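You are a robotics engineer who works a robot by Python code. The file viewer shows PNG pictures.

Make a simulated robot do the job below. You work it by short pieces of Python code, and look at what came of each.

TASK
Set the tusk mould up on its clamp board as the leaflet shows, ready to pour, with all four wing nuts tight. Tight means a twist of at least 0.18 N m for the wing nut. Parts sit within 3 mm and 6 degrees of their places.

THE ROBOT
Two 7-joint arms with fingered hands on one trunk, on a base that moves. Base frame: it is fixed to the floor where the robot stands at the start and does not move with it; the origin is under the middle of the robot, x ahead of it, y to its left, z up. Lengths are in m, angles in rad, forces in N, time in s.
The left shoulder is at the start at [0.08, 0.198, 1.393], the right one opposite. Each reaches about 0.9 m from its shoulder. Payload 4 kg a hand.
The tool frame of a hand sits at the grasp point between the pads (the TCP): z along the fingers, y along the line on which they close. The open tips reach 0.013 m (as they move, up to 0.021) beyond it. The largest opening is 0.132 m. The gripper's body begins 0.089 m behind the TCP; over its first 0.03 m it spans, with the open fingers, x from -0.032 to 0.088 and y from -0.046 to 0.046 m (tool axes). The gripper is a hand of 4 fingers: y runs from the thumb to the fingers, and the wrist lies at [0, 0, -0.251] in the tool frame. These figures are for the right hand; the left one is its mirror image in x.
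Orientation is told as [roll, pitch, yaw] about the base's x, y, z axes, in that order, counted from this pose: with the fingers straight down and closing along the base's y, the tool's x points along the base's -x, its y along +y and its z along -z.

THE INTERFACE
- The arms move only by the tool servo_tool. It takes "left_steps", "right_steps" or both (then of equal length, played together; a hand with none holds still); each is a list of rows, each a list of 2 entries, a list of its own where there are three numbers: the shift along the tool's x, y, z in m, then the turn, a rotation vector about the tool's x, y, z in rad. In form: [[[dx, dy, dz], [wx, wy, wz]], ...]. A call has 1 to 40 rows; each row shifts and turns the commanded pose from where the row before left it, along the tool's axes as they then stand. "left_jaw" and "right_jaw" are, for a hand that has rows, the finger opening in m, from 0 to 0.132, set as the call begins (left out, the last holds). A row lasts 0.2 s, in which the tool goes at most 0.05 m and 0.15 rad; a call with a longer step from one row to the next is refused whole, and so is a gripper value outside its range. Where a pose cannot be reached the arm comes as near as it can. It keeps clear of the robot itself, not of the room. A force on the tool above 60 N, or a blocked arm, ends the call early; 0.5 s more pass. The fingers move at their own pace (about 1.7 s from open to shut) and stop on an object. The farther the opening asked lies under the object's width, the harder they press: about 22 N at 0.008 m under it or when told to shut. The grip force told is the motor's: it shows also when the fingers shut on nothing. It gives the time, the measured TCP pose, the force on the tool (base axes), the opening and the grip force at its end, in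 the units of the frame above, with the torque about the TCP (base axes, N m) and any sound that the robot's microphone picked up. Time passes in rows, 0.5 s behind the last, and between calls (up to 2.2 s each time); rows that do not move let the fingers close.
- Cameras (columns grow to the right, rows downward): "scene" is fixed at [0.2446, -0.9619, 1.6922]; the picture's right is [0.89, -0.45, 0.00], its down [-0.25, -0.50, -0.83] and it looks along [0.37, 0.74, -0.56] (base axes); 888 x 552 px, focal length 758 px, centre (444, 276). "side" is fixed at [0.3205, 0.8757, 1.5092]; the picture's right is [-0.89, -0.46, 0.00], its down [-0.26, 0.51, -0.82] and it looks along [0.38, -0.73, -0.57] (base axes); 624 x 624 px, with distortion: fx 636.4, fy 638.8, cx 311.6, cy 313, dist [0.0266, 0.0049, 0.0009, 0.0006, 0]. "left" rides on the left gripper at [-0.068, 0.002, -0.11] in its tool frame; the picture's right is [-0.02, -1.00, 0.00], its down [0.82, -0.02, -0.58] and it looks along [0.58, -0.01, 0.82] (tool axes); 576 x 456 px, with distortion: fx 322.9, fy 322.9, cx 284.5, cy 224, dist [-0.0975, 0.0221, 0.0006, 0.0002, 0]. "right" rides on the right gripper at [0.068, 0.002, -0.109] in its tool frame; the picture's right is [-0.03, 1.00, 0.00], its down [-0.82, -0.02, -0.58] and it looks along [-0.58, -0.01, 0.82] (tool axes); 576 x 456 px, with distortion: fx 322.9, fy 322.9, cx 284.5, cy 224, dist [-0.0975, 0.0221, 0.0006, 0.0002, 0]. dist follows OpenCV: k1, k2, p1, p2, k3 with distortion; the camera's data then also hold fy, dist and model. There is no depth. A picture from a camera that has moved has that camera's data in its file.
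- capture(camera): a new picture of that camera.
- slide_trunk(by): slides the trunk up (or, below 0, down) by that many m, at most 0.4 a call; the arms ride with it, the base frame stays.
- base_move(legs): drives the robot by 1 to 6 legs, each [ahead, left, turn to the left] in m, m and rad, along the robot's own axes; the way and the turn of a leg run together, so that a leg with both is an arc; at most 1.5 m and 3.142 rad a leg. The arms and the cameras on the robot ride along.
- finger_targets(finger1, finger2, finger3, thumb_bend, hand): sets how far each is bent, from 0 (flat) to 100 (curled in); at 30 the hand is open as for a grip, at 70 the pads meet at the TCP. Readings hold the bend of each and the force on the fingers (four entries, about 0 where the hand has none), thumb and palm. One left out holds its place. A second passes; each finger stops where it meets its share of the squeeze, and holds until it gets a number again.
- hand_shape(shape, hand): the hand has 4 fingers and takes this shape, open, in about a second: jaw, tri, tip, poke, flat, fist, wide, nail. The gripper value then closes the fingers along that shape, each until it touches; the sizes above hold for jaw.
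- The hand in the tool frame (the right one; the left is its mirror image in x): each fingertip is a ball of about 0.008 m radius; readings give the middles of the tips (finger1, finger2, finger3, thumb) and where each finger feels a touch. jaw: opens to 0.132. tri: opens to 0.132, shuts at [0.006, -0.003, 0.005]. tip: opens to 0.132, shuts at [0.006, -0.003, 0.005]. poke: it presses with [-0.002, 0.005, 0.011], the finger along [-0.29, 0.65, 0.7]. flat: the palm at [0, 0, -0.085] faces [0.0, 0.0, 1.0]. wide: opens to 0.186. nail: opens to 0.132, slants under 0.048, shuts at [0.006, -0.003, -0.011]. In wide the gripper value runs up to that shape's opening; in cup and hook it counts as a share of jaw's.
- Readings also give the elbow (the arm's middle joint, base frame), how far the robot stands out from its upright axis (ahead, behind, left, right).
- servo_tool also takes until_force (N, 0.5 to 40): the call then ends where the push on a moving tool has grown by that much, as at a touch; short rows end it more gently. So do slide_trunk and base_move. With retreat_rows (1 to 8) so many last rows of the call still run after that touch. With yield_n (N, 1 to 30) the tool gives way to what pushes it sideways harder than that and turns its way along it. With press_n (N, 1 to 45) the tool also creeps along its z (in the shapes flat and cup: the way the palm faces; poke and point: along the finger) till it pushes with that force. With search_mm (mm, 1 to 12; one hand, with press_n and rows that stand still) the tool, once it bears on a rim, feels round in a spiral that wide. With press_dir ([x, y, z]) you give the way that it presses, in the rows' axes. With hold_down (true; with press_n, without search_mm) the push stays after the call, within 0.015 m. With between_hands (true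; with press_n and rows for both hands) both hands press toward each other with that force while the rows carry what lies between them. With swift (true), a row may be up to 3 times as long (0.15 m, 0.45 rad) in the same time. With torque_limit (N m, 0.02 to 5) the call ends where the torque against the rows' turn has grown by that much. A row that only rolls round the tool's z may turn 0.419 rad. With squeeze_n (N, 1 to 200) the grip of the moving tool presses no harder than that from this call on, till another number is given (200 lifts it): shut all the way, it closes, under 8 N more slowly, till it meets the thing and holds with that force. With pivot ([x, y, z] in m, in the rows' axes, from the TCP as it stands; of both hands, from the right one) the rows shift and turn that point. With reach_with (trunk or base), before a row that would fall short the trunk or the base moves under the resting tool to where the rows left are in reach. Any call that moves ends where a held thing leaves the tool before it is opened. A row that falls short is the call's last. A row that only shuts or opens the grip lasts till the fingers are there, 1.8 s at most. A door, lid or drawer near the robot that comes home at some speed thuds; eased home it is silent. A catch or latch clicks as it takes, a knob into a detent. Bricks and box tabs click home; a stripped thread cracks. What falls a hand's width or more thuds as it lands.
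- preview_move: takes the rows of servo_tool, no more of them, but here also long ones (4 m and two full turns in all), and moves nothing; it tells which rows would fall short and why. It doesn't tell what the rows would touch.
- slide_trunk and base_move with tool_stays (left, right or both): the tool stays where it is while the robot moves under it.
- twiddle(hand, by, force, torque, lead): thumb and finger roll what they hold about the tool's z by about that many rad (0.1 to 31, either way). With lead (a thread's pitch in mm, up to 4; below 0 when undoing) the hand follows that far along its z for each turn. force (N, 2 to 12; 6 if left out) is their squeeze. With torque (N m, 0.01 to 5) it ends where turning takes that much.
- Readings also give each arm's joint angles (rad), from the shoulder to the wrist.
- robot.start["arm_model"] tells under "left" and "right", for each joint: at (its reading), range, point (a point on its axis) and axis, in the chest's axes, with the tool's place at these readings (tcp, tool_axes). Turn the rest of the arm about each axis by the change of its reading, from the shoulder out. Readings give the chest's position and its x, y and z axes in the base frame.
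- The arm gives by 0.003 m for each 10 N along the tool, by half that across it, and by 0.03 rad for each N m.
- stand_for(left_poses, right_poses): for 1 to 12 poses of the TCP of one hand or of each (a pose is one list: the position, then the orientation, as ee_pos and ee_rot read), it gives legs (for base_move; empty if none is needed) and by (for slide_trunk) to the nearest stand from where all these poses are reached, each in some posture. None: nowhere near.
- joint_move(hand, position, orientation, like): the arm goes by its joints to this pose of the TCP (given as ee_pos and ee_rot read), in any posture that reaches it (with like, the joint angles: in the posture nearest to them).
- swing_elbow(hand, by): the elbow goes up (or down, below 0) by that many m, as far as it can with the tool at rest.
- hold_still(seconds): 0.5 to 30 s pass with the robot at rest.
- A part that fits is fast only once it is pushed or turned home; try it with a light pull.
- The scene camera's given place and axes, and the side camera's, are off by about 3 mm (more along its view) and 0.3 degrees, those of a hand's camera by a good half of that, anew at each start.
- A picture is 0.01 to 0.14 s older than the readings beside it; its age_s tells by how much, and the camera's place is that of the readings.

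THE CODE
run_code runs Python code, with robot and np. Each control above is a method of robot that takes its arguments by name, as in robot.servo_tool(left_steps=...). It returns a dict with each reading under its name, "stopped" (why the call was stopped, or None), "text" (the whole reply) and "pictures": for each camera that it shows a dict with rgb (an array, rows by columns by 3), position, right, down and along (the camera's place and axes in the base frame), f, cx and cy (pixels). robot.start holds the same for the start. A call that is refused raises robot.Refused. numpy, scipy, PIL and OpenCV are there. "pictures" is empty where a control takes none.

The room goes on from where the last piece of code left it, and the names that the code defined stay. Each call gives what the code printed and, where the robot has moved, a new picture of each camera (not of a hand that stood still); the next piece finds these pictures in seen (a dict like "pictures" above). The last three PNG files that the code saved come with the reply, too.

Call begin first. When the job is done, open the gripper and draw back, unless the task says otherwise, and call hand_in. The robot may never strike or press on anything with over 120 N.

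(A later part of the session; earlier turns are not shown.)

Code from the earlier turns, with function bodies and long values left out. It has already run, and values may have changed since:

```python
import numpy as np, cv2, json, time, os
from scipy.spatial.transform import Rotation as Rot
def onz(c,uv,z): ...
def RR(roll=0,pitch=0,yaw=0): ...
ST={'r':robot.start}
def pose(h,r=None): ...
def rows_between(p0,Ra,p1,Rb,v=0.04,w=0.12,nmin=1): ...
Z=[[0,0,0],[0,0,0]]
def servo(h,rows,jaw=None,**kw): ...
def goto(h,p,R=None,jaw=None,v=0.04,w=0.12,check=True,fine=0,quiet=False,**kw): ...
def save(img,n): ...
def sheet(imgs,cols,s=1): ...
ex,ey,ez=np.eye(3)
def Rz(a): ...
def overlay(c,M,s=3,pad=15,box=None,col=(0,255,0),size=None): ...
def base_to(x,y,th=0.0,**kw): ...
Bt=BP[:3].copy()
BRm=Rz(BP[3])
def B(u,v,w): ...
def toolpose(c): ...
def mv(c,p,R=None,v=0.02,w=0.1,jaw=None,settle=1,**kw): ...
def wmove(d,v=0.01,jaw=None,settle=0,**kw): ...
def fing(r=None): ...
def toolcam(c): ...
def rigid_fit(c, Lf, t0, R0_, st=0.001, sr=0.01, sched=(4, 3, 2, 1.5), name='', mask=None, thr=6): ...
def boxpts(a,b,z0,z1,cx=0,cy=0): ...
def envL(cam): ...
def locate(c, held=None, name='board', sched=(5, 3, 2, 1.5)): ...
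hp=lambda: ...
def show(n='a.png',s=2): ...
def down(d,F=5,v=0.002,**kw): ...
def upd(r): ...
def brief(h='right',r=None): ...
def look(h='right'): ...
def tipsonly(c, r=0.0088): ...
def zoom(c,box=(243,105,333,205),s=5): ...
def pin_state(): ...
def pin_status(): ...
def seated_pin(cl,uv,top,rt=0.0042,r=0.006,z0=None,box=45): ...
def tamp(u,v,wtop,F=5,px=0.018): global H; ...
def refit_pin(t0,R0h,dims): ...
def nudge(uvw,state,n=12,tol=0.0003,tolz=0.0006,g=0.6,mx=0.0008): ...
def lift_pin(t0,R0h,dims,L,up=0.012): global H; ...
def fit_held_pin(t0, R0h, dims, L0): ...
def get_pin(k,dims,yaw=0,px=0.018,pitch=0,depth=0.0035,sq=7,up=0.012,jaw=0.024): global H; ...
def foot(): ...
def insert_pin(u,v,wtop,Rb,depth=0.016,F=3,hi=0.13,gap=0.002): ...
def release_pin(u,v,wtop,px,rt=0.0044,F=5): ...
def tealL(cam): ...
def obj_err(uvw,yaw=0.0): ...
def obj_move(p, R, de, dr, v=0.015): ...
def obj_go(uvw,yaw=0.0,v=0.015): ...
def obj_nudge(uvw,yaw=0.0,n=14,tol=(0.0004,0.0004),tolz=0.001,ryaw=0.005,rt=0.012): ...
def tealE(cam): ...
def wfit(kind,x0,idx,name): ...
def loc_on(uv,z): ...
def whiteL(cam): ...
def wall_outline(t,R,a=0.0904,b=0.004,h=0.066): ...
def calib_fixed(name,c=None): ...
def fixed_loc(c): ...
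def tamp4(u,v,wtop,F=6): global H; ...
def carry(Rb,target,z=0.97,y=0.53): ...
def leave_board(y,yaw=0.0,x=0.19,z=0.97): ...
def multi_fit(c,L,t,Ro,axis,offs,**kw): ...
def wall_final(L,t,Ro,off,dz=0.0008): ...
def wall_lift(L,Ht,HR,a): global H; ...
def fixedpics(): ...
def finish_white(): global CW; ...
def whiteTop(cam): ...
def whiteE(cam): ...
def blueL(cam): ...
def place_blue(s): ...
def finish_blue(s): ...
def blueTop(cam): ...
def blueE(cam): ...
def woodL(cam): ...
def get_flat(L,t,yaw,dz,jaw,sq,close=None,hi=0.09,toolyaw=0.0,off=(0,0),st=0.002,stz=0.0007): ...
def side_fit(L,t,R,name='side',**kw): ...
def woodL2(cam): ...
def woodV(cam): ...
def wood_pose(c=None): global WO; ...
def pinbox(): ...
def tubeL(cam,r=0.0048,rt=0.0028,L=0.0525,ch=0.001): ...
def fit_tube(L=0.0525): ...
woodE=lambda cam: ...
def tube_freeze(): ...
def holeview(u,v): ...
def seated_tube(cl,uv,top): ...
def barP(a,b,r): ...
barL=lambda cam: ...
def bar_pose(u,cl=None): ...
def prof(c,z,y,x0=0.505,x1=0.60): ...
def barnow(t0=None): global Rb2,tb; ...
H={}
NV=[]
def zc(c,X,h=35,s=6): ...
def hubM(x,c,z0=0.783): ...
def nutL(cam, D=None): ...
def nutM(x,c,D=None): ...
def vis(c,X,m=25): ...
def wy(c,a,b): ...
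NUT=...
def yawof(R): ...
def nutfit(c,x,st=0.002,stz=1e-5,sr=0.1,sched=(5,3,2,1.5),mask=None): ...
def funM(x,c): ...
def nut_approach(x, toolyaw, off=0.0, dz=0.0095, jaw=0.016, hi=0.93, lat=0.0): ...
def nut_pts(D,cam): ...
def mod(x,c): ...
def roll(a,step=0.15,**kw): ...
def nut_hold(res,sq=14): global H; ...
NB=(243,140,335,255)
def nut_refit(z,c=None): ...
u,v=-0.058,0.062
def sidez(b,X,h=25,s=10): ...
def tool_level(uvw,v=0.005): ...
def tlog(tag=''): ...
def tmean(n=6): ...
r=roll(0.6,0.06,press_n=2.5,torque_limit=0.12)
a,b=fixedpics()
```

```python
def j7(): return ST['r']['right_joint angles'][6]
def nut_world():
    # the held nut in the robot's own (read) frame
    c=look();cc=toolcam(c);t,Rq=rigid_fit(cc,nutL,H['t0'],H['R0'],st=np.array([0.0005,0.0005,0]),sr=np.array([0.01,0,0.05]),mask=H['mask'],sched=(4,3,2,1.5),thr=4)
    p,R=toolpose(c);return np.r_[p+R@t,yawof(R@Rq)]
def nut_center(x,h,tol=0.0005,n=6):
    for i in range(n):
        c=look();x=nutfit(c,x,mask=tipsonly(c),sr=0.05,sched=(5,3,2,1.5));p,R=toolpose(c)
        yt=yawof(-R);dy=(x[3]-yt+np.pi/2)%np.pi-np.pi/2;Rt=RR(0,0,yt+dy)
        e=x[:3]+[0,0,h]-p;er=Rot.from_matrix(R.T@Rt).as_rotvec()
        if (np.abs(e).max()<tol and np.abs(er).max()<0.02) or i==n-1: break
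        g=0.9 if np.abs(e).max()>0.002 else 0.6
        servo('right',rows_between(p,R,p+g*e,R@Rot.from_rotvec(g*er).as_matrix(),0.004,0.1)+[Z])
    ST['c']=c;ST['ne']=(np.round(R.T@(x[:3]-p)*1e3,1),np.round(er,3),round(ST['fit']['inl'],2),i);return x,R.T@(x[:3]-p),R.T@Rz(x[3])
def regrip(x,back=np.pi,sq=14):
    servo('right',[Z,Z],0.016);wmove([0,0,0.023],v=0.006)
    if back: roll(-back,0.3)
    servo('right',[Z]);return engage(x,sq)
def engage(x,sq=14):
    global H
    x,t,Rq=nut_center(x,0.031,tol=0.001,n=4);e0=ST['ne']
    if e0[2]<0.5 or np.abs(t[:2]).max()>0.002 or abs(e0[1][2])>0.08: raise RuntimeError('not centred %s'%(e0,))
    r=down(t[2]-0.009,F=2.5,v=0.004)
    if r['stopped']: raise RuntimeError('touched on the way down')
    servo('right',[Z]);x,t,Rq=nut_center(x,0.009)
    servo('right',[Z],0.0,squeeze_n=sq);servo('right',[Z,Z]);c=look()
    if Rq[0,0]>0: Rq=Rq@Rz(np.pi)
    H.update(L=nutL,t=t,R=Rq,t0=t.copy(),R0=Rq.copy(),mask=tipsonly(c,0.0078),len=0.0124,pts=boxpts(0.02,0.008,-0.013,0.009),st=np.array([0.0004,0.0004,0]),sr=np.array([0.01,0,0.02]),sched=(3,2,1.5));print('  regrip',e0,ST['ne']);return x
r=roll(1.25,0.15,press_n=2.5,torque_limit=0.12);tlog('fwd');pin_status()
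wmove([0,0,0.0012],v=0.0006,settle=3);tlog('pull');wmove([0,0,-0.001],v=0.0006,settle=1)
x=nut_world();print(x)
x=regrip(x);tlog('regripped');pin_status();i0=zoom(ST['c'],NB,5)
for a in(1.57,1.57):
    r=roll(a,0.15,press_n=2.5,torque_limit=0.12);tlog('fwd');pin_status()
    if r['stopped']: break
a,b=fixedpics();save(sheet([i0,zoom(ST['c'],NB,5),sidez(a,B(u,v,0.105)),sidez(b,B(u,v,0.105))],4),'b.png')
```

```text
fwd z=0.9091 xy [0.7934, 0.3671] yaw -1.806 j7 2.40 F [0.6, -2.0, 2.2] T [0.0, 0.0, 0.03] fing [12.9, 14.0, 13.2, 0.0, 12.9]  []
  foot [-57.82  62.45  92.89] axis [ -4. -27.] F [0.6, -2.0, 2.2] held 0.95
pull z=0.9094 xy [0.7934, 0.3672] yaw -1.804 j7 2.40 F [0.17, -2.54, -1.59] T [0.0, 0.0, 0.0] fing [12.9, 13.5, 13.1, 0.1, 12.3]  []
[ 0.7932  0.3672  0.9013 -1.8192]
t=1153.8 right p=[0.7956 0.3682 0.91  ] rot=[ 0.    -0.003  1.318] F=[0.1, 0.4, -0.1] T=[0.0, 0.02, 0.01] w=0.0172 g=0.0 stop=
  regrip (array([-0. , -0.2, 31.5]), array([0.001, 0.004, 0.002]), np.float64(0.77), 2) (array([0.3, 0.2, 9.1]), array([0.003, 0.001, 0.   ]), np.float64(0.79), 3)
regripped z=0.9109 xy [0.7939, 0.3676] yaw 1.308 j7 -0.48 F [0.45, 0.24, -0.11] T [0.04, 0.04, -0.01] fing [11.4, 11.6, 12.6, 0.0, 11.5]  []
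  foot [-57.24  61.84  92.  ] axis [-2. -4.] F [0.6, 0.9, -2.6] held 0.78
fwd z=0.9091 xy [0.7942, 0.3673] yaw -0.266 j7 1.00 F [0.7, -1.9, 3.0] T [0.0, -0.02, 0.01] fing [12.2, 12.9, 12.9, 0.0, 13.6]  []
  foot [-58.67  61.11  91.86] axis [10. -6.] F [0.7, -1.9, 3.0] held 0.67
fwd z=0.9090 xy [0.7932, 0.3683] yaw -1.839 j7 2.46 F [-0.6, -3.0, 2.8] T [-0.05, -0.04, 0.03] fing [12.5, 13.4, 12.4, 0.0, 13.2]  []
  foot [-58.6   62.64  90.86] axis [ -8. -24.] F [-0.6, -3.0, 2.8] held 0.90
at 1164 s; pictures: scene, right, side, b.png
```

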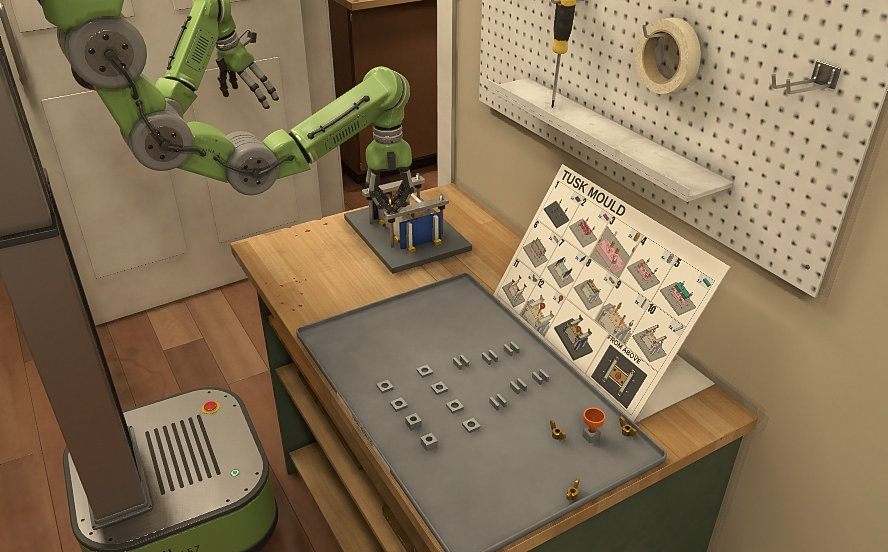

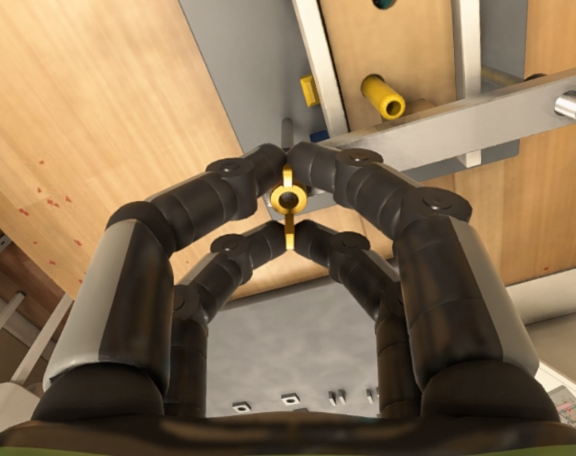

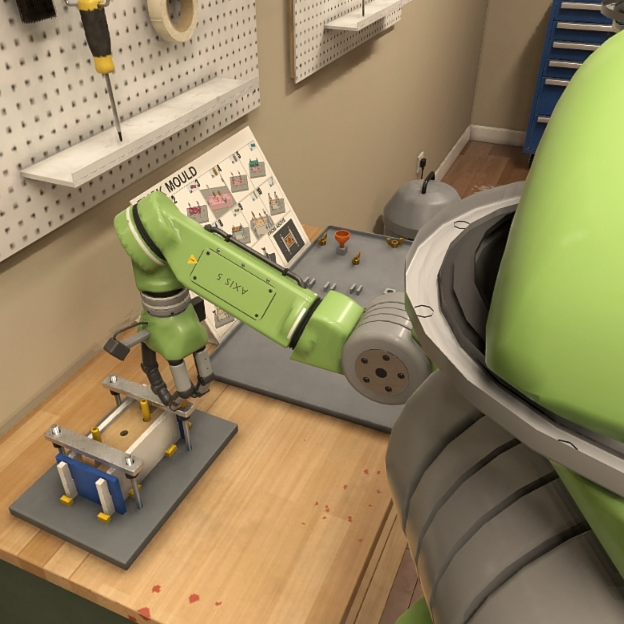

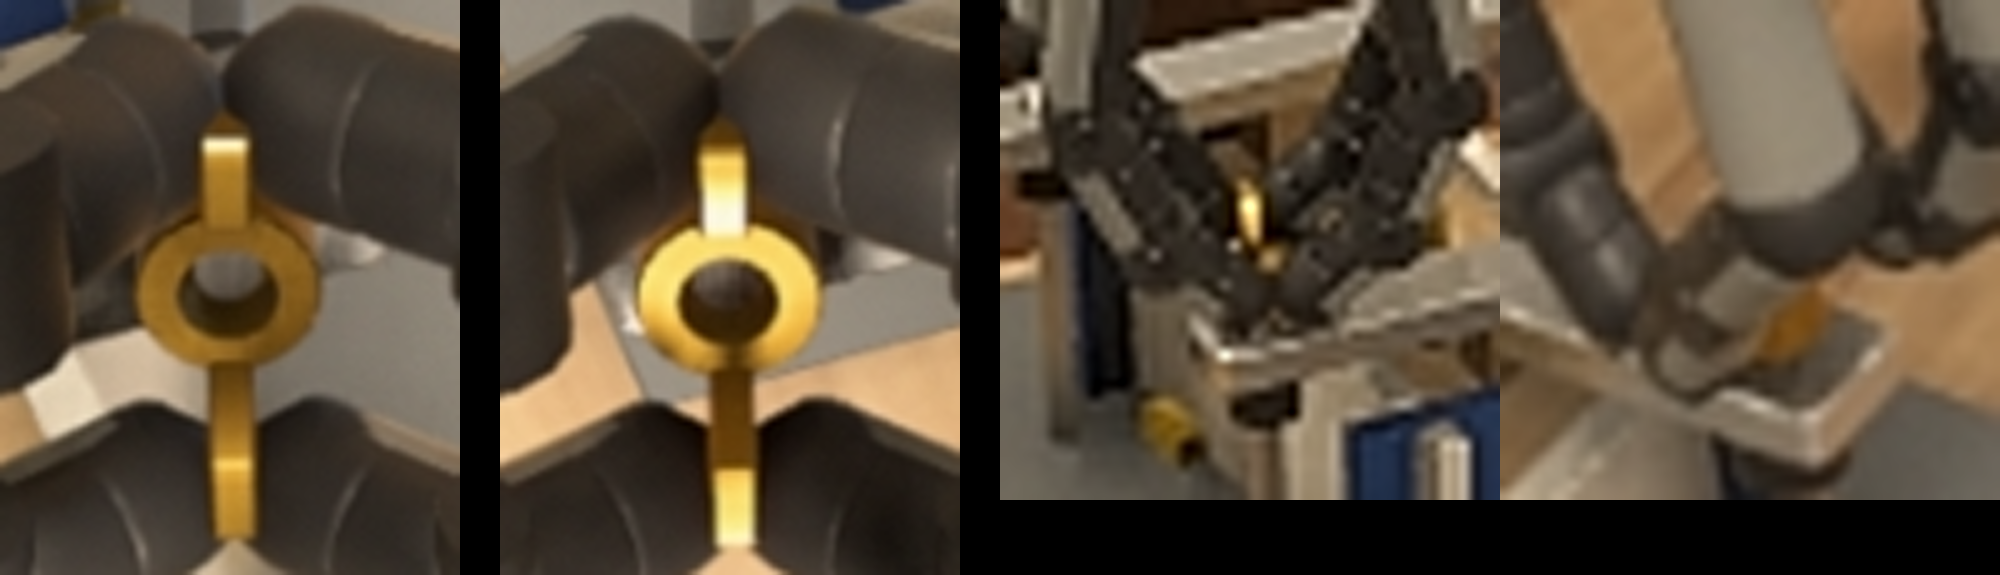

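```python
def nut_height(u,v,x):
    # nut on its post: find the hub top's height from the board
    c=look();cl=locate(c,held=None,name='');cc=dict(cl);cc['mask']=tipsonly(c)
    p0,R0_=toolpose(c);p1,R1_=toolpose(cl);X=p1+R1_@R0_.T@(x[:3]-p0);X[:2]=B(u,v,0.1)[:2]
    t,Rq=rigid_fit(cc,nutL,X,Rz(x[3]),st=np.array([0,0,0.003]),sr=np.array([0,0,0.1]),sched=(5,3,2,1.5))
    w=t[2]-Bt[2];print('  hub top w=%.1f mm, foot %.1f, wing yaw %.3f inl %.2f'%(w*1e3,w*1e3-12.4,yawof(Rq),ST['fit']['inl']));return w
def stroke(lim=0.1,step=0.07,jmax=2.55,press=2.5):
    tot=0
    while True:
        a=min(jmax-j7(),1.6)
        if a<0.25: return False
        y0=ST['r']['right_ee_rot'][2];r=roll(a,step,press_n=press,torque_limit=lim);tlog('fwd')
        if r['stopped']: return True
for k in range(4):
    x=nut_world()
    servo('right',[Z,Z],0.016);wmove([0,0,0.023],v=0.006);roll(-np.pi,0.3);servo('right',[Z])
    w=nut_height(u,v,x);print('  read frame',x[2]-Bt[2]);x=engage(x)
    if stroke(): break
print(tmean());pin_status()
a,b=fixedpics();save(sheet([zoom(ST['c'],NB,5),sidez(a,B(u,v,0.105)),sidez(b,B(u,v,0.105))],3),'b.png')
```

```text
hub top w=104.6 mm, foot 92.2, wing yaw -1.826 inl 0.83
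  read frame 0.10283815338611813
t=1173.1 right p=[0.7949 0.3684 0.9077] rot=[0.002 0.    1.306] F=[0.2, 1.1, 0.3] T=[0.03, -0.06, -0.02] w=0.0166 g=0.2 stop=
  regrip (array([-0.1, -0.1, 30.2]), array([ 0.001,  0.001, -0.006]), np.float64(0.62), 0) (array([-0.6, -0. ,  9.5]), array([-0.   , -0.002,  0.002]), np.float64(0.68), 5)
fwd z=0.9071 xy [0.7939, 0.3675] yaw -0.287 j7 1.02 F [-0.8, -3.2, 3.0] T [-0.04, 0.0, 0.02] fing [12.3, 11.9, 12.7, 0.1, 14.5]  []
fwd z=0.9068 xy [0.7934, 0.3676] yaw -1.817 j7 2.45 F [-3.6, -3.1, 1.5] T [-0.05, 0.04, 0.03] fing [12.2, 12.2, 12.8, 0.0, 14.6]  []
  hub top w=103.8 mm, foot 91.4, wing yaw -1.819 inl 0.82
  read frame 0.10102588302414195
t=1197.2 right p=[0.7933 0.3632 0.9067] rot=[0.001 0.    1.33 ] F=[-0.2, -0.7, -0.1] T=[0.0, -0.01, -0.04] w=0.0159 g=0.1 stop=
  regrip (array([ 0.6,  0.2, 30.9]), array([ 0.001, -0.   , -0.002]), np.float64(0.63), 2) (array([-0.3,  0. ,  8.4]), array([ 0.001, -0.001, -0.004]), np.float64(0.56), 5)
fwd z=0.9019 xy [0.7896, 0.3681] yaw -0.271 j7 1.03 F [-11.0, 4.8, 1.4] T [-0.06, -0.24, -0.01] fing [14.3, 15.1, 13.9, 0.1, 12.9]  []
fwd z=0.9012 xy [0.795, 0.371] yaw -1.787 j7 2.47 F [1.5, 14.9, 3.8] T [-0.28, 0.04, 0.04] fing [13.9, 15.1, 14.9, 0.1, 14.4]  []
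  hub top w=99.8 mm, foot 87.4, wing yaw -1.781 inl 0.55
  read frame 0.09737791167167065
t=1221.6 right p=[0.7943 0.3682 0.9194] rot=[-0.003  0.005  1.407] F=[-0.2, -1.3, 0.5] T=[-0.05, -0.01, 0.01] w=0.0144 g=0.0 stop=stopped in row 4 (right hand): the force on the tool changed by as much as 
Traceback (most recent call last):
  File "code125", line 17, in <module>
    w=nut_height(u,v,x);print('  read frame',x[2]-Bt[2]);x=engage(x)
                                                           ~~~~~~^^^
  File "code124", line 24, in engage
    if r['stopped']: raise RuntimeError('touched on the way down')
                     ^^^^^^^^^^^^^^^^^^^^^^^^^^^^^^^^^^^^^^^^^^^^^
RuntimeError: touched on the way down
at 1222 s; pictures: scene, right, side
```

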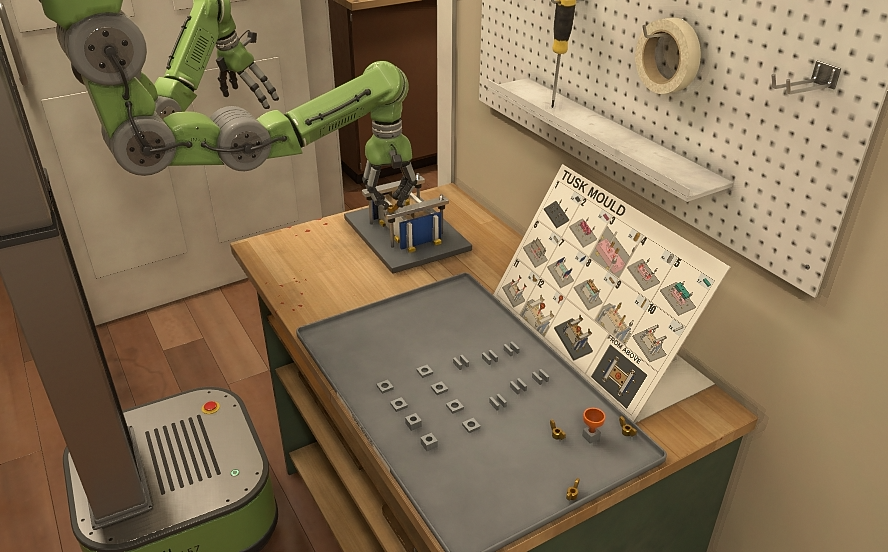

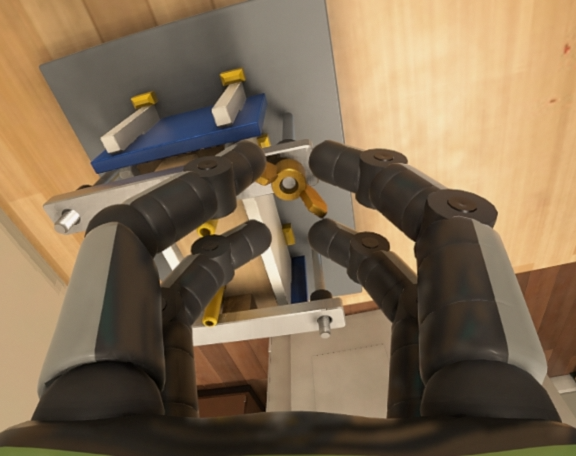

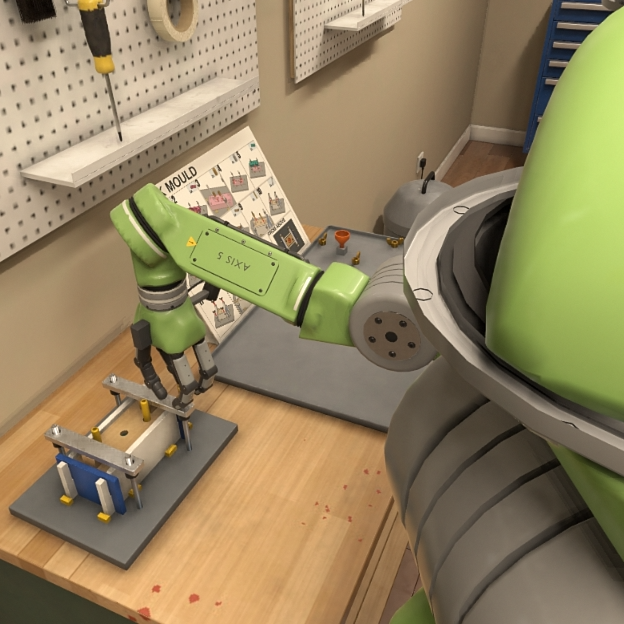

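```python
wmove([0,0,0.018],v=0.004,settle=2,jaw=0.04);servo('right',[Z]*2)
def nut_find(u,v,w=0.104,yaw=None,c=None):
    c=c or look();cl=locate(c,held=None,name='');fb=dict(ST['fit']);cc=dict(cl);cc['mask']=tipsonly(c);best=None
    for y in (np.arange(0,np.pi,0.12) if yaw is None else yaw+np.array([-0.1,0,0.1])):
        t,Rq=rigid_fit(cc,nutL,B(u,v,w),Rz(y),st=np.array([0.00005,0.00005,0.002]),sr=np.array([0,0,0.1]),sched=(4,3,2,1.5))
        s=ST['fit']['n']*ST['fit']['inl']
        if best is None or s>best[0]: best=(s,t,yawof(Rq),dict(ST['fit']),ST['M'])
    ST['M']=best[4];ST['cl']=cl;ST['c']=c;o=BRm.T@(best[1]-Bt)
    print('  nut at',np.round(o*1e3,1),'foot %.1f'%(o[2]*1e3-12.4),'yaw %.3f'%best[2],'n',best[3]['n'],'inl %.2f'%best[3]['inl'],'| board n',fb['n'],'inl %.2f'%fb['inl'],'shift',np.round((toolpose(cl)[0]-toolpose(c)[0])*1e3,1))
    return o[2],best[2],best[3]['inl']
w,yn,_=nut_find(u,v);i0=overlay(ST['cl'],ST['M'],size=500);show()
a,b=fixedpics()
for f in(a,b):
    t,Rq=rigid_fit(f,envL,Bt,BRm,st=0.002,sr=np.array([0.0,0.0,0.01]),name='board from fixed cam',sched=(3,2,1.5))
save(sheet([i0,sidez(a,B(u,v,0.105)),sidez(b,B(u,v,0.105))],3),'b.png')
```

```text
nut at [-58.8  62.2 105. ] foot 92.6 yaw 2.378 n 80 inl 0.75 | board n 234 inl 0.81 shift [ 0.2 -0.2  0.1]
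  board from fixed cam n=438 med=0.25 inl=0.73 d(mm)=[-0.72 -1.96  1.17] r(mrad)=[ 0.  0. -2.]
  board from fixed cam n=403 med=0.17 inl=0.79 d(mm)=[-0.22  0.02  0.33] r(mrad)=[ 0.   0.  -1.1]
at 1224 s; pictures: scene, right, side, a.png, b.png
```

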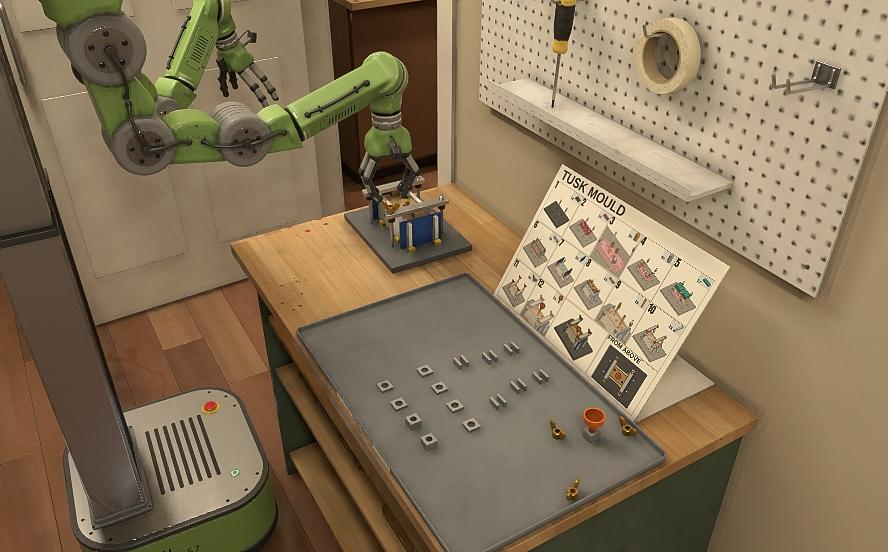

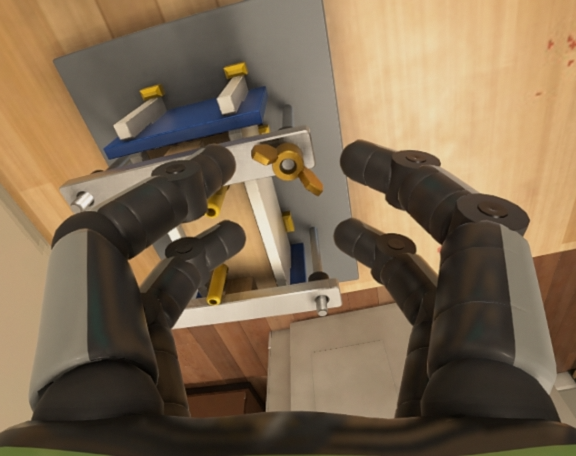

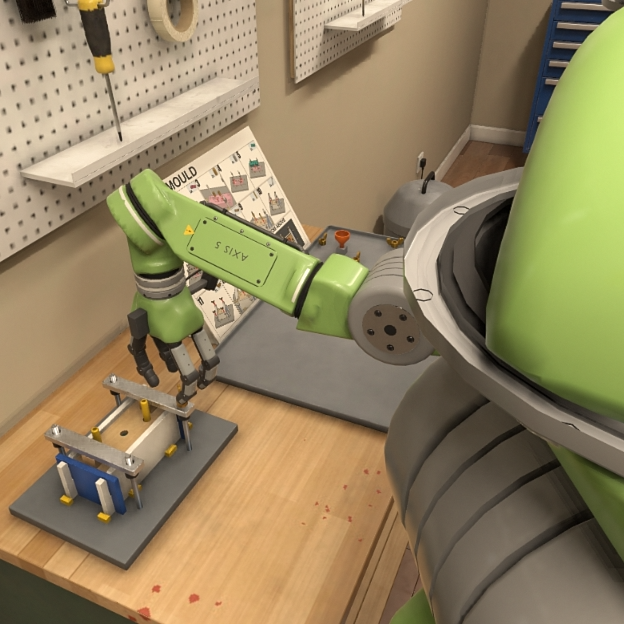

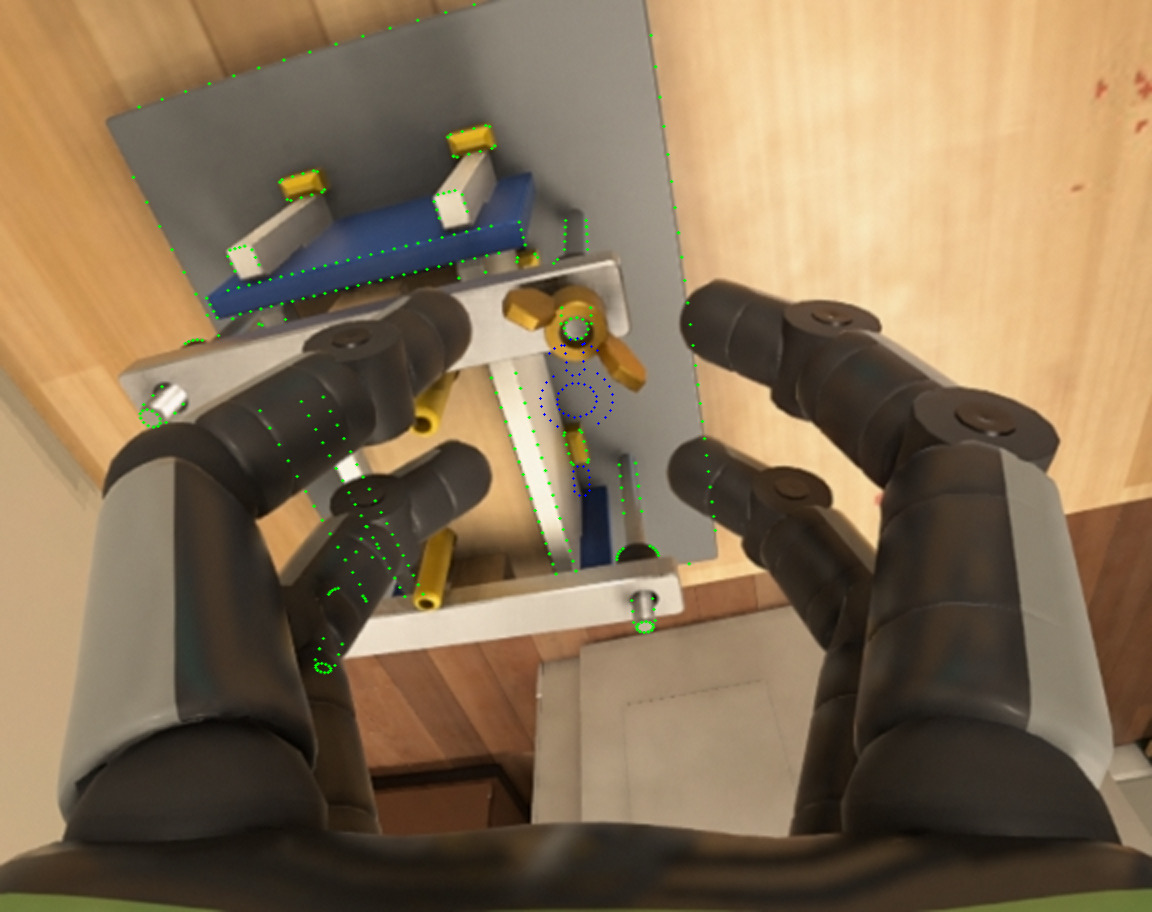

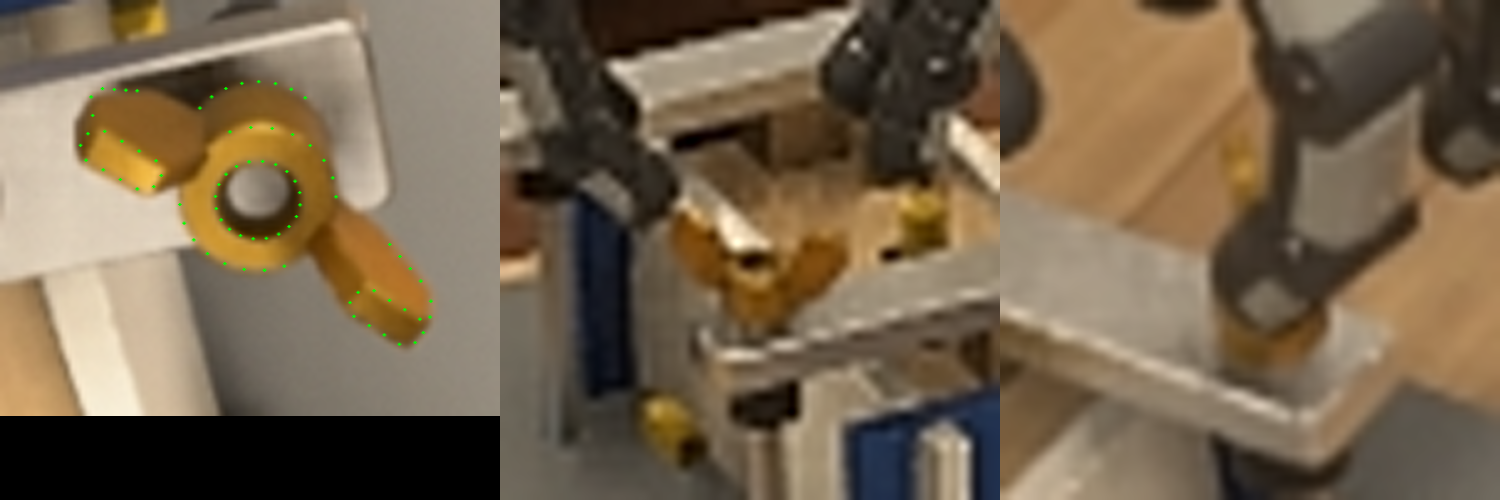

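```python
NPTS=None
def tool_state():
    c=look();m=dict(c);cl=locate(c,held=NPTS,name='');p,R=toolpose(cl);ST['c']=c;ST['cl']=cl
    return p,R,BRm.T@(p-Bt)
def tool_to(uvw,yaw,tol=0.0004,tolz=0.0008,n=10,v=0.005):
    # yaw: wing direction (mod pi); the tool takes the nearest equal one
    for i in range(n+1):
        p,R,o=tool_state();yt=yawof(-R);dy=(yaw-yt+np.pi/2)%np.pi-np.pi/2;Rt=RR(0,0,yt+dy)
        e=np.array(uvw)-o;er=Rot.from_matrix(R.T@Rt).as_rotvec()
        ok=np.linalg.norm(e[:2])<tol and abs(e[2])<tolz and np.abs(er[:2]).max()<0.012 and abs(er[2])<0.025
        if ok or i==n: break
        g=0.95 if np.abs(e).max()>0.002 else 0.55;gr=np.where(np.abs(er)>0.03,1,0.5)*(np.abs(er)>0.006)
        r=servo('right',rows_between(p,R,p+g*(BRm@e),R@Rot.from_rotvec(gr*er).as_matrix(),v,0.1)+[Z])
    return ok,np.round(e*1e3,1).tolist(),np.round(er*1e3).tolist(),i
def take_nut(u,v,w,yaw=None,sq=14):
    # from above the wings, fingers open
    global NPTS
    NPTS=None
    if yaw is None: _,yaw,_=nut_find(u,v,w)
    tool_to((u,v,w+0.036),yaw,tol=0.001,tolz=0.002,n=3)
    w2,yaw,inl=nut_find(u,v,w,yaw)
    if inl<0.55: w2,yaw,inl=nut_find(u,v,w)
    if inl<0.5: raise RuntimeError('nut not found')
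    if ST['r']['right_grip_width']>0.02: servo('right',[Z]*3,0.016)
    a=tool_to((u,v,w+0.030),yaw,tol=0.0008,tolz=0.002,n=5)
    r=down(0.021-a[1][2]*1e-3,F=2.5,v=0.004)
    if r['stopped']: raise RuntimeError('touched on the way down')
    servo('right',[Z]);NPTS=boxpts(0.02,0.008,0,0.021);b=tool_to((u,v,w+0.009),yaw);print('  centred',a,b)
    servo('right',[Z],0.0,squeeze_n=sq);servo('right',[Z,Z]);tlog('gripped');return yaw
def turn(a,step=0.07,lead=0.0002,**kw):
    n=int(np.ceil(abs(a)/step));return servo('right',[[[0,0,lead*a/n],[0,0,a/n]]]*n,**kw)
def stroke(lim=0.1,step=0.07,jmax=2.55):
    while True:
        a=min(jmax-j7(),1.6)
        if a<0.25: return False
        r=turn(a,step,torque_limit=lim);tlog('fwd')
        if r['stopped']: return True
        if np.linalg.norm(r['right_ft_force'])>9: raise RuntimeError('side force')
def let_go(back=np.pi):
    global NPTS
    yaw=yawof(-pose('right')[1]);servo('right',[Z,Z],0.016);wmove([0,0,0.028],v=0.006,settle=1);NPTS=None
    if back: roll(-back,0.3);servo('right',[Z])
    return yaw
H={};w=0.104
take_nut(u,v,w,2.378);done=stroke()
for k in range(4):
    if done: break
    yaw=let_go();w=max(w-0.0006,0.1015);take_nut(u,v,w,yaw);done=stroke()
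print(done,tmean())
a,b=fixedpics();save(sheet([zoom(look(),NB,5),sidez(a,B(u,v,0.105)),sidez(b,B(u,v,0.105))],3),'b.png')
```

```text
nut at [-58.   61.9 104.1] foot 91.7 yaw 2.387 n 64 inl 0.78 | board n 169 inl 0.83 shift [0.6 0.4 0.2]
t=1230.5 right p=[0.7938 0.3677 0.9083] rot=[-0.002  0.003  2.385] F=[-0.2, -0.4, 0.2] T=[0.01, 0.0, -0.03] w=0.0157 g=0.0 stop=
  centred (np.True_, [0.1, 0.1, 0.1], [0.0, -5.0, -1.0], 1) (np.True_, [0.1, -0.3, 0.1], [-2.0, -6.0, -0.0], 1)
gripped z=0.9064 xy [0.7941, 0.3667] yaw 2.385 j7 -1.50 F [0.23, 0.66, -0.11] T [0.0, 0.0, 0.01] fing [12.1, 12.1, 12.6, 0.1, 12.4]  []
fwd z=0.9064 xy [0.7945, 0.3666] yaw 0.779 j7 0.01 F [-1.3, 2.1, 1.1] T [-0.02, 0.02, 0.06] fing [12.3, 13.9, 11.9, 0.0, 12.0]  []
fwd z=0.9063 xy [0.7943, 0.3663] yaw -0.818 j7 1.50 F [0.0, 0.6, -0.4] T [0.0, 0.0, 0.06] fing [11.5, 13.0, 12.5, 0.0, 11.9]  []
fwd z=0.9063 xy [0.7943, 0.3666] yaw -1.870 j7 2.48 F [-2.2, 1.5, -0.4] T [0.1, 0.01, 0.01] fing [11.6, 12.4, 12.5, 0.0, 12.9]  []
  nut at [-58.   62.  102.7] foot 90.3 yaw -1.864 n 66 inl 0.79 | board n 198 inl 0.78 shift [-0.7  0.1 -0.9]
t=1257.4 right p=[0.7935 0.3678 0.91  ] rot=[ 0.003 -0.004  1.274] F=[0.4, -0.6, 0.6] T=[0.03, -0.02, -0.02] w=0.0172 g=0.0 stop=
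  centred (np.True_, [-0.2, -0.2, -0.8], [1.0, 4.0, -4.0], 1) (np.True_, [0.0, 0.0, -0.4], [1.0, 4.0, -4.0], 0)
gripped z=0.9098 xy [0.7931, 0.368] yaw 1.274 j7 -0.45 F [0.01, 0.31, 0.38] T [0.03, 0.0, 0.01] fing [12.8, 12.6, 11.5, 0.0, 13.5]  []
fwd z=0.9095 xy [0.7938, 0.3677] yaw -0.328 j7 1.05 F [1.9, 0.2, 0.5] T [0.02, -0.06, 0.03] fing [13.0, 13.3, 11.9, 0.1, 12.8]  []
fwd z=0.9090 xy [0.7945, 0.3675] yaw -1.831 j7 2.45 F [1.0, -1.1, -1.6] T [-0.01, -0.01, 0.01] fing [12.5, 12.8, 11.6, 0.0, 12.7]  []
  nut at [-58.3  62.1 102.7] foot 90.3 yaw -1.834 n 66 inl 0.80 | board n 200 inl 0.73 shift [-0.1 -0.1  0. ]
t=1278.8 right p=[0.7938 0.3679 0.909 ] rot=[0.005 0.001 1.308] F=[0.7, 1.4, -1.0] T=[0.03, -0.03, 0.0] w=0.0153 g=0.1 stop=
  centred (np.True_, [0.1, 0.1, 0.3], [2.0, -1.0, 1.0], 1) (np.True_, [0.2, -0.1, -0.1], [1.0, -1.0, 2.0], 2)
gripped z=0.9087 xy [0.7952, 0.367] yaw 1.308 j7 -0.48 F [2.2, -0.5, 0.37] T [-0.06, -0.04, 0.04] fing [13.0, 11.5, 11.9, 0.0, 14.9]  []
fwd z=0.9086 xy [0.7946, 0.3668] yaw -0.293 j7 1.02 F [0.0, -2.5, -1.1] T [-0.03, 0.06, 0.02] fing [13.2, 11.6, 12.2, 0.1, 14.8]  []
fwd z=0.9079 xy [0.7945, 0.3669] yaw -1.823 j7 2.44 F [-0.2, -0.7, -3.0] T [0.03, -0.03, 0.05] fing [13.5, 12.0, 11.4, 0.1, 14.4]  []
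  nut at [-58.5  62.2 102.5] foot 90.1 yaw -1.826 n 65 inl 0.85 | board n 198 inl 0.78 shift [ 0.4 -0.3 -0.8]
t=1302.3 right p=[0.7934 0.3687 0.9078] rot=[0.002 0.004 1.316] F=[-0.2, -0.4, -0.2] T=[-0.04, 0.03, 0.01] w=0.0165 g=0.1 stop=
  centred (np.True_, [-0.5, -0.6, 0.3], [0.0, -5.0, -0.0], 3) (np.True_, [0.2, -0.1, -0.1], [1.0, -4.0, 0.0], 1)
gripped z=0.9072 xy [0.7935, 0.368] yaw 1.316 j7 -0.48 F [0.76, -0.11, -0.01] T [-0.03, -0.03, 0.04] fing [11.5, 12.0, 11.4, 0.1, 13.2]  []
fwd z=0.9070 xy [0.7933, 0.3682] yaw -0.286 j7 1.01 F [0.6, -0.5, 0.2] T [-0.01, 0.0, 0.02] fing [12.4, 11.7, 11.5, 0.0, 13.8]  []
fwd z=0.9070 xy [0.7934, 0.3684] yaw -1.822 j7 2.45 F [0.8, -0.4, -2.1] T [-0.02, -0.02, 0.06] fing [12.8, 12.3, 11.1, 0.1, 12.7]  []
  nut at [-58.1  62.  101.1] foot 88.7 yaw -1.854 n 65 inl 0.86 | board n 215 inl 0.73 shift [ 0.  -0.5 -0.2]
t=1324.1 right p=[0.7939 0.3676 0.9076] rot=[0.003 0.    1.289] F=[1.2, 0.2, -0.9] T=[-0.01, -0.04, -0.02] w=0.0155 g=0.0 stop=
  centred (np.True_, [-0.2, -0.6, -0.1], [1.0, 0.0, 1.0], 1) (np.True_, [0.0, -0.1, -0.2], [1.0, 1.0, 1.0], 4)
gripped z=0.9055 xy [0.7942, 0.3681] yaw 1.289 j7 -0.46 F [1.67, -0.2, -0.06] T [0.01, -0.05, 0.03] fing [11.3, 12.3, 12.4, 0.0, 12.8]  []
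fwd z=0.9055 xy [0.7939, 0.3679] yaw -0.314 j7 1.04 F [0.2, -0.4, -2.3] T [0.0, 0.0, 0.03] fing [11.5, 12.5, 11.4, 0.0, 12.7]  []
fwd z=0.9056 xy [0.7939, 0.3681] yaw -0.888 j7 1.57 F [0.2, -1.1, -0.1] T [0.03, 0.0, 0.07] fing [11.5, 13.4, 12.4, 0.0, 13.0] stopped in row 9 (right hand): the torque grew by the amount asked; the commanded pose is now the measured one []
True (array([0.0117, 0.0117, 0.06  ]), array([ 0.4717, -0.6767, -0.0267]))
at 1340 s; pictures: scene, right, side, b.png
```

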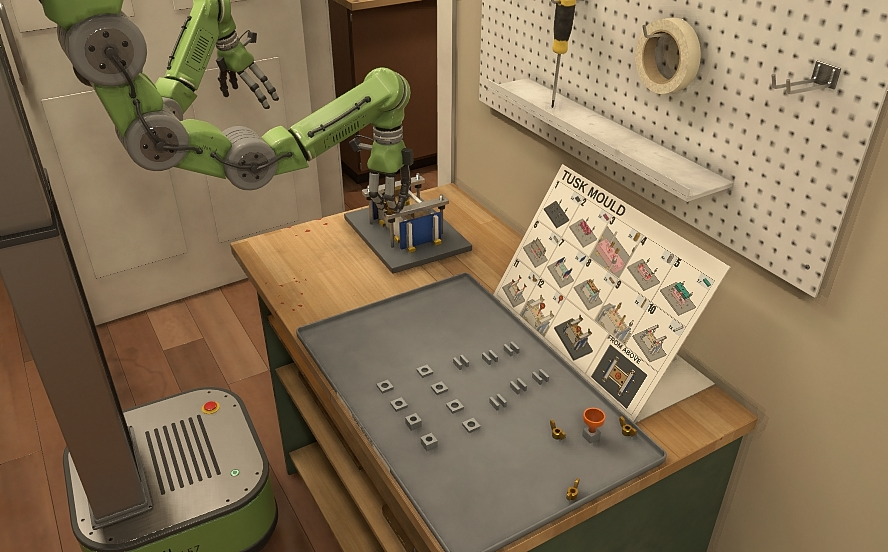

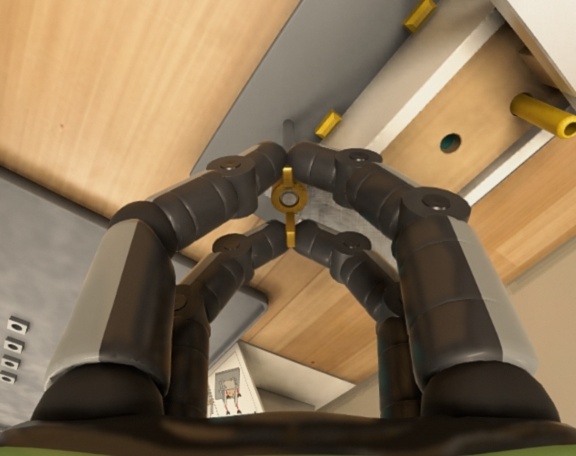

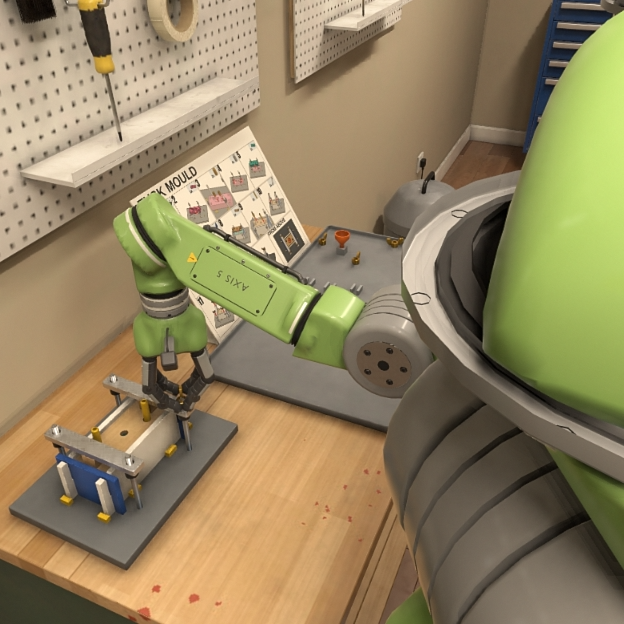

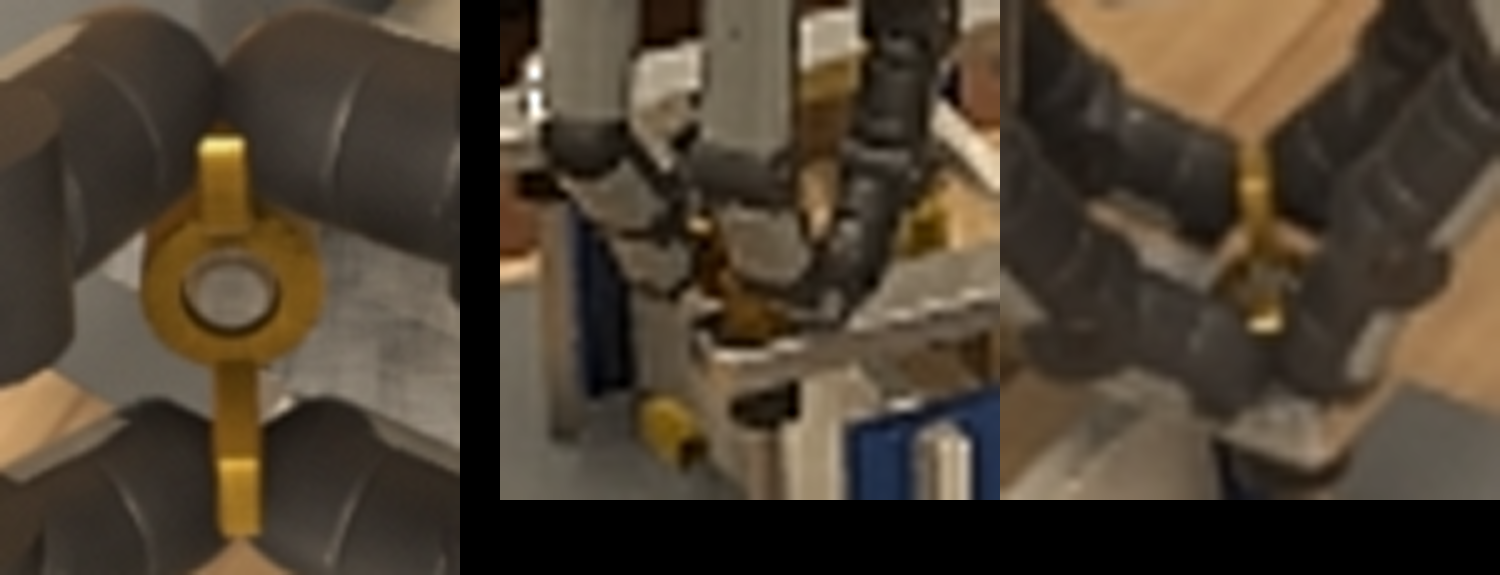

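```python
NY={}
yaw=let_go(back=0);servo('right',[Z]*3,0.04);wmove([0,0,0.015],v=0.008,settle=1)
w,NY[(u,v)],_=nut_find(u,v,0.101,yaw);i0=overlay(ST['cl'],ST['M'],size=500)
p,R=pose('right');goto('right',[p[0],p[1],0.99],R,v=0.02,quiet=True);goto('right',[0.74,0.36,0.99],RR(0,0,0),v=0.03,quiet=True)
a,b=fixedpics();save(sheet([i0,zoom(a,(340,160,480,280),5),zoom(b,(20,360,240,560),3)],3),'b.png')
base_to(0.2,-0.1)
print([np.round(onz(NV[-1],np.array(q),0.79),3).tolist() for q in[(370,280),(384,280),(318,293),(333,293),(271,295),(287,295)]])
res=nut_approach(NUT[1],NUT[1][3],off=0.0135+0.018,dz=0.0085,jaw=0.014)
save(overlay(ST['c'],ST['M'],box=(200,80,380,280),s=4),'a.png')
```

```text
nut at [-57.6  62.2 101.8] foot 89.4 yaw -0.830 n 66 inl 0.83 | board n 168 inl 0.77 shift [0.8 0.6 0.8]
base [0.2015, -0.1026, -0.0] chest [0.2054, -0.0979, 1.3335] None
[[0.764, -0.16, 0.79], [0.749, -0.16, 0.79], [0.817, -0.142, 0.79], [0.801, -0.141, 0.79], [0.868, -0.139, 0.79], [0.851, -0.139, 0.79]]
  nut [ 0.8064 -0.2654  0.7957  1.5717] inl 0.85 65
  nut in tool [31.6  0.7 30.4] [-0.005  0.002 -0.004] inl 0.97 2
  nut in tool [31.1  0.1  8.6] [ 0.003 -0.007  0.004] inl 0.80 1
t=1361.6 right p=[ 0.8058 -0.2352  0.8036] rot=[0.003 0.007 1.587] F=[-0.6, 1.5, -0.2] T=[-0.02, 0.0, -0.01] w=0.0147 g=0.0 stop=
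at 1362 s; pictures: scene, right, left, side, a.png
```

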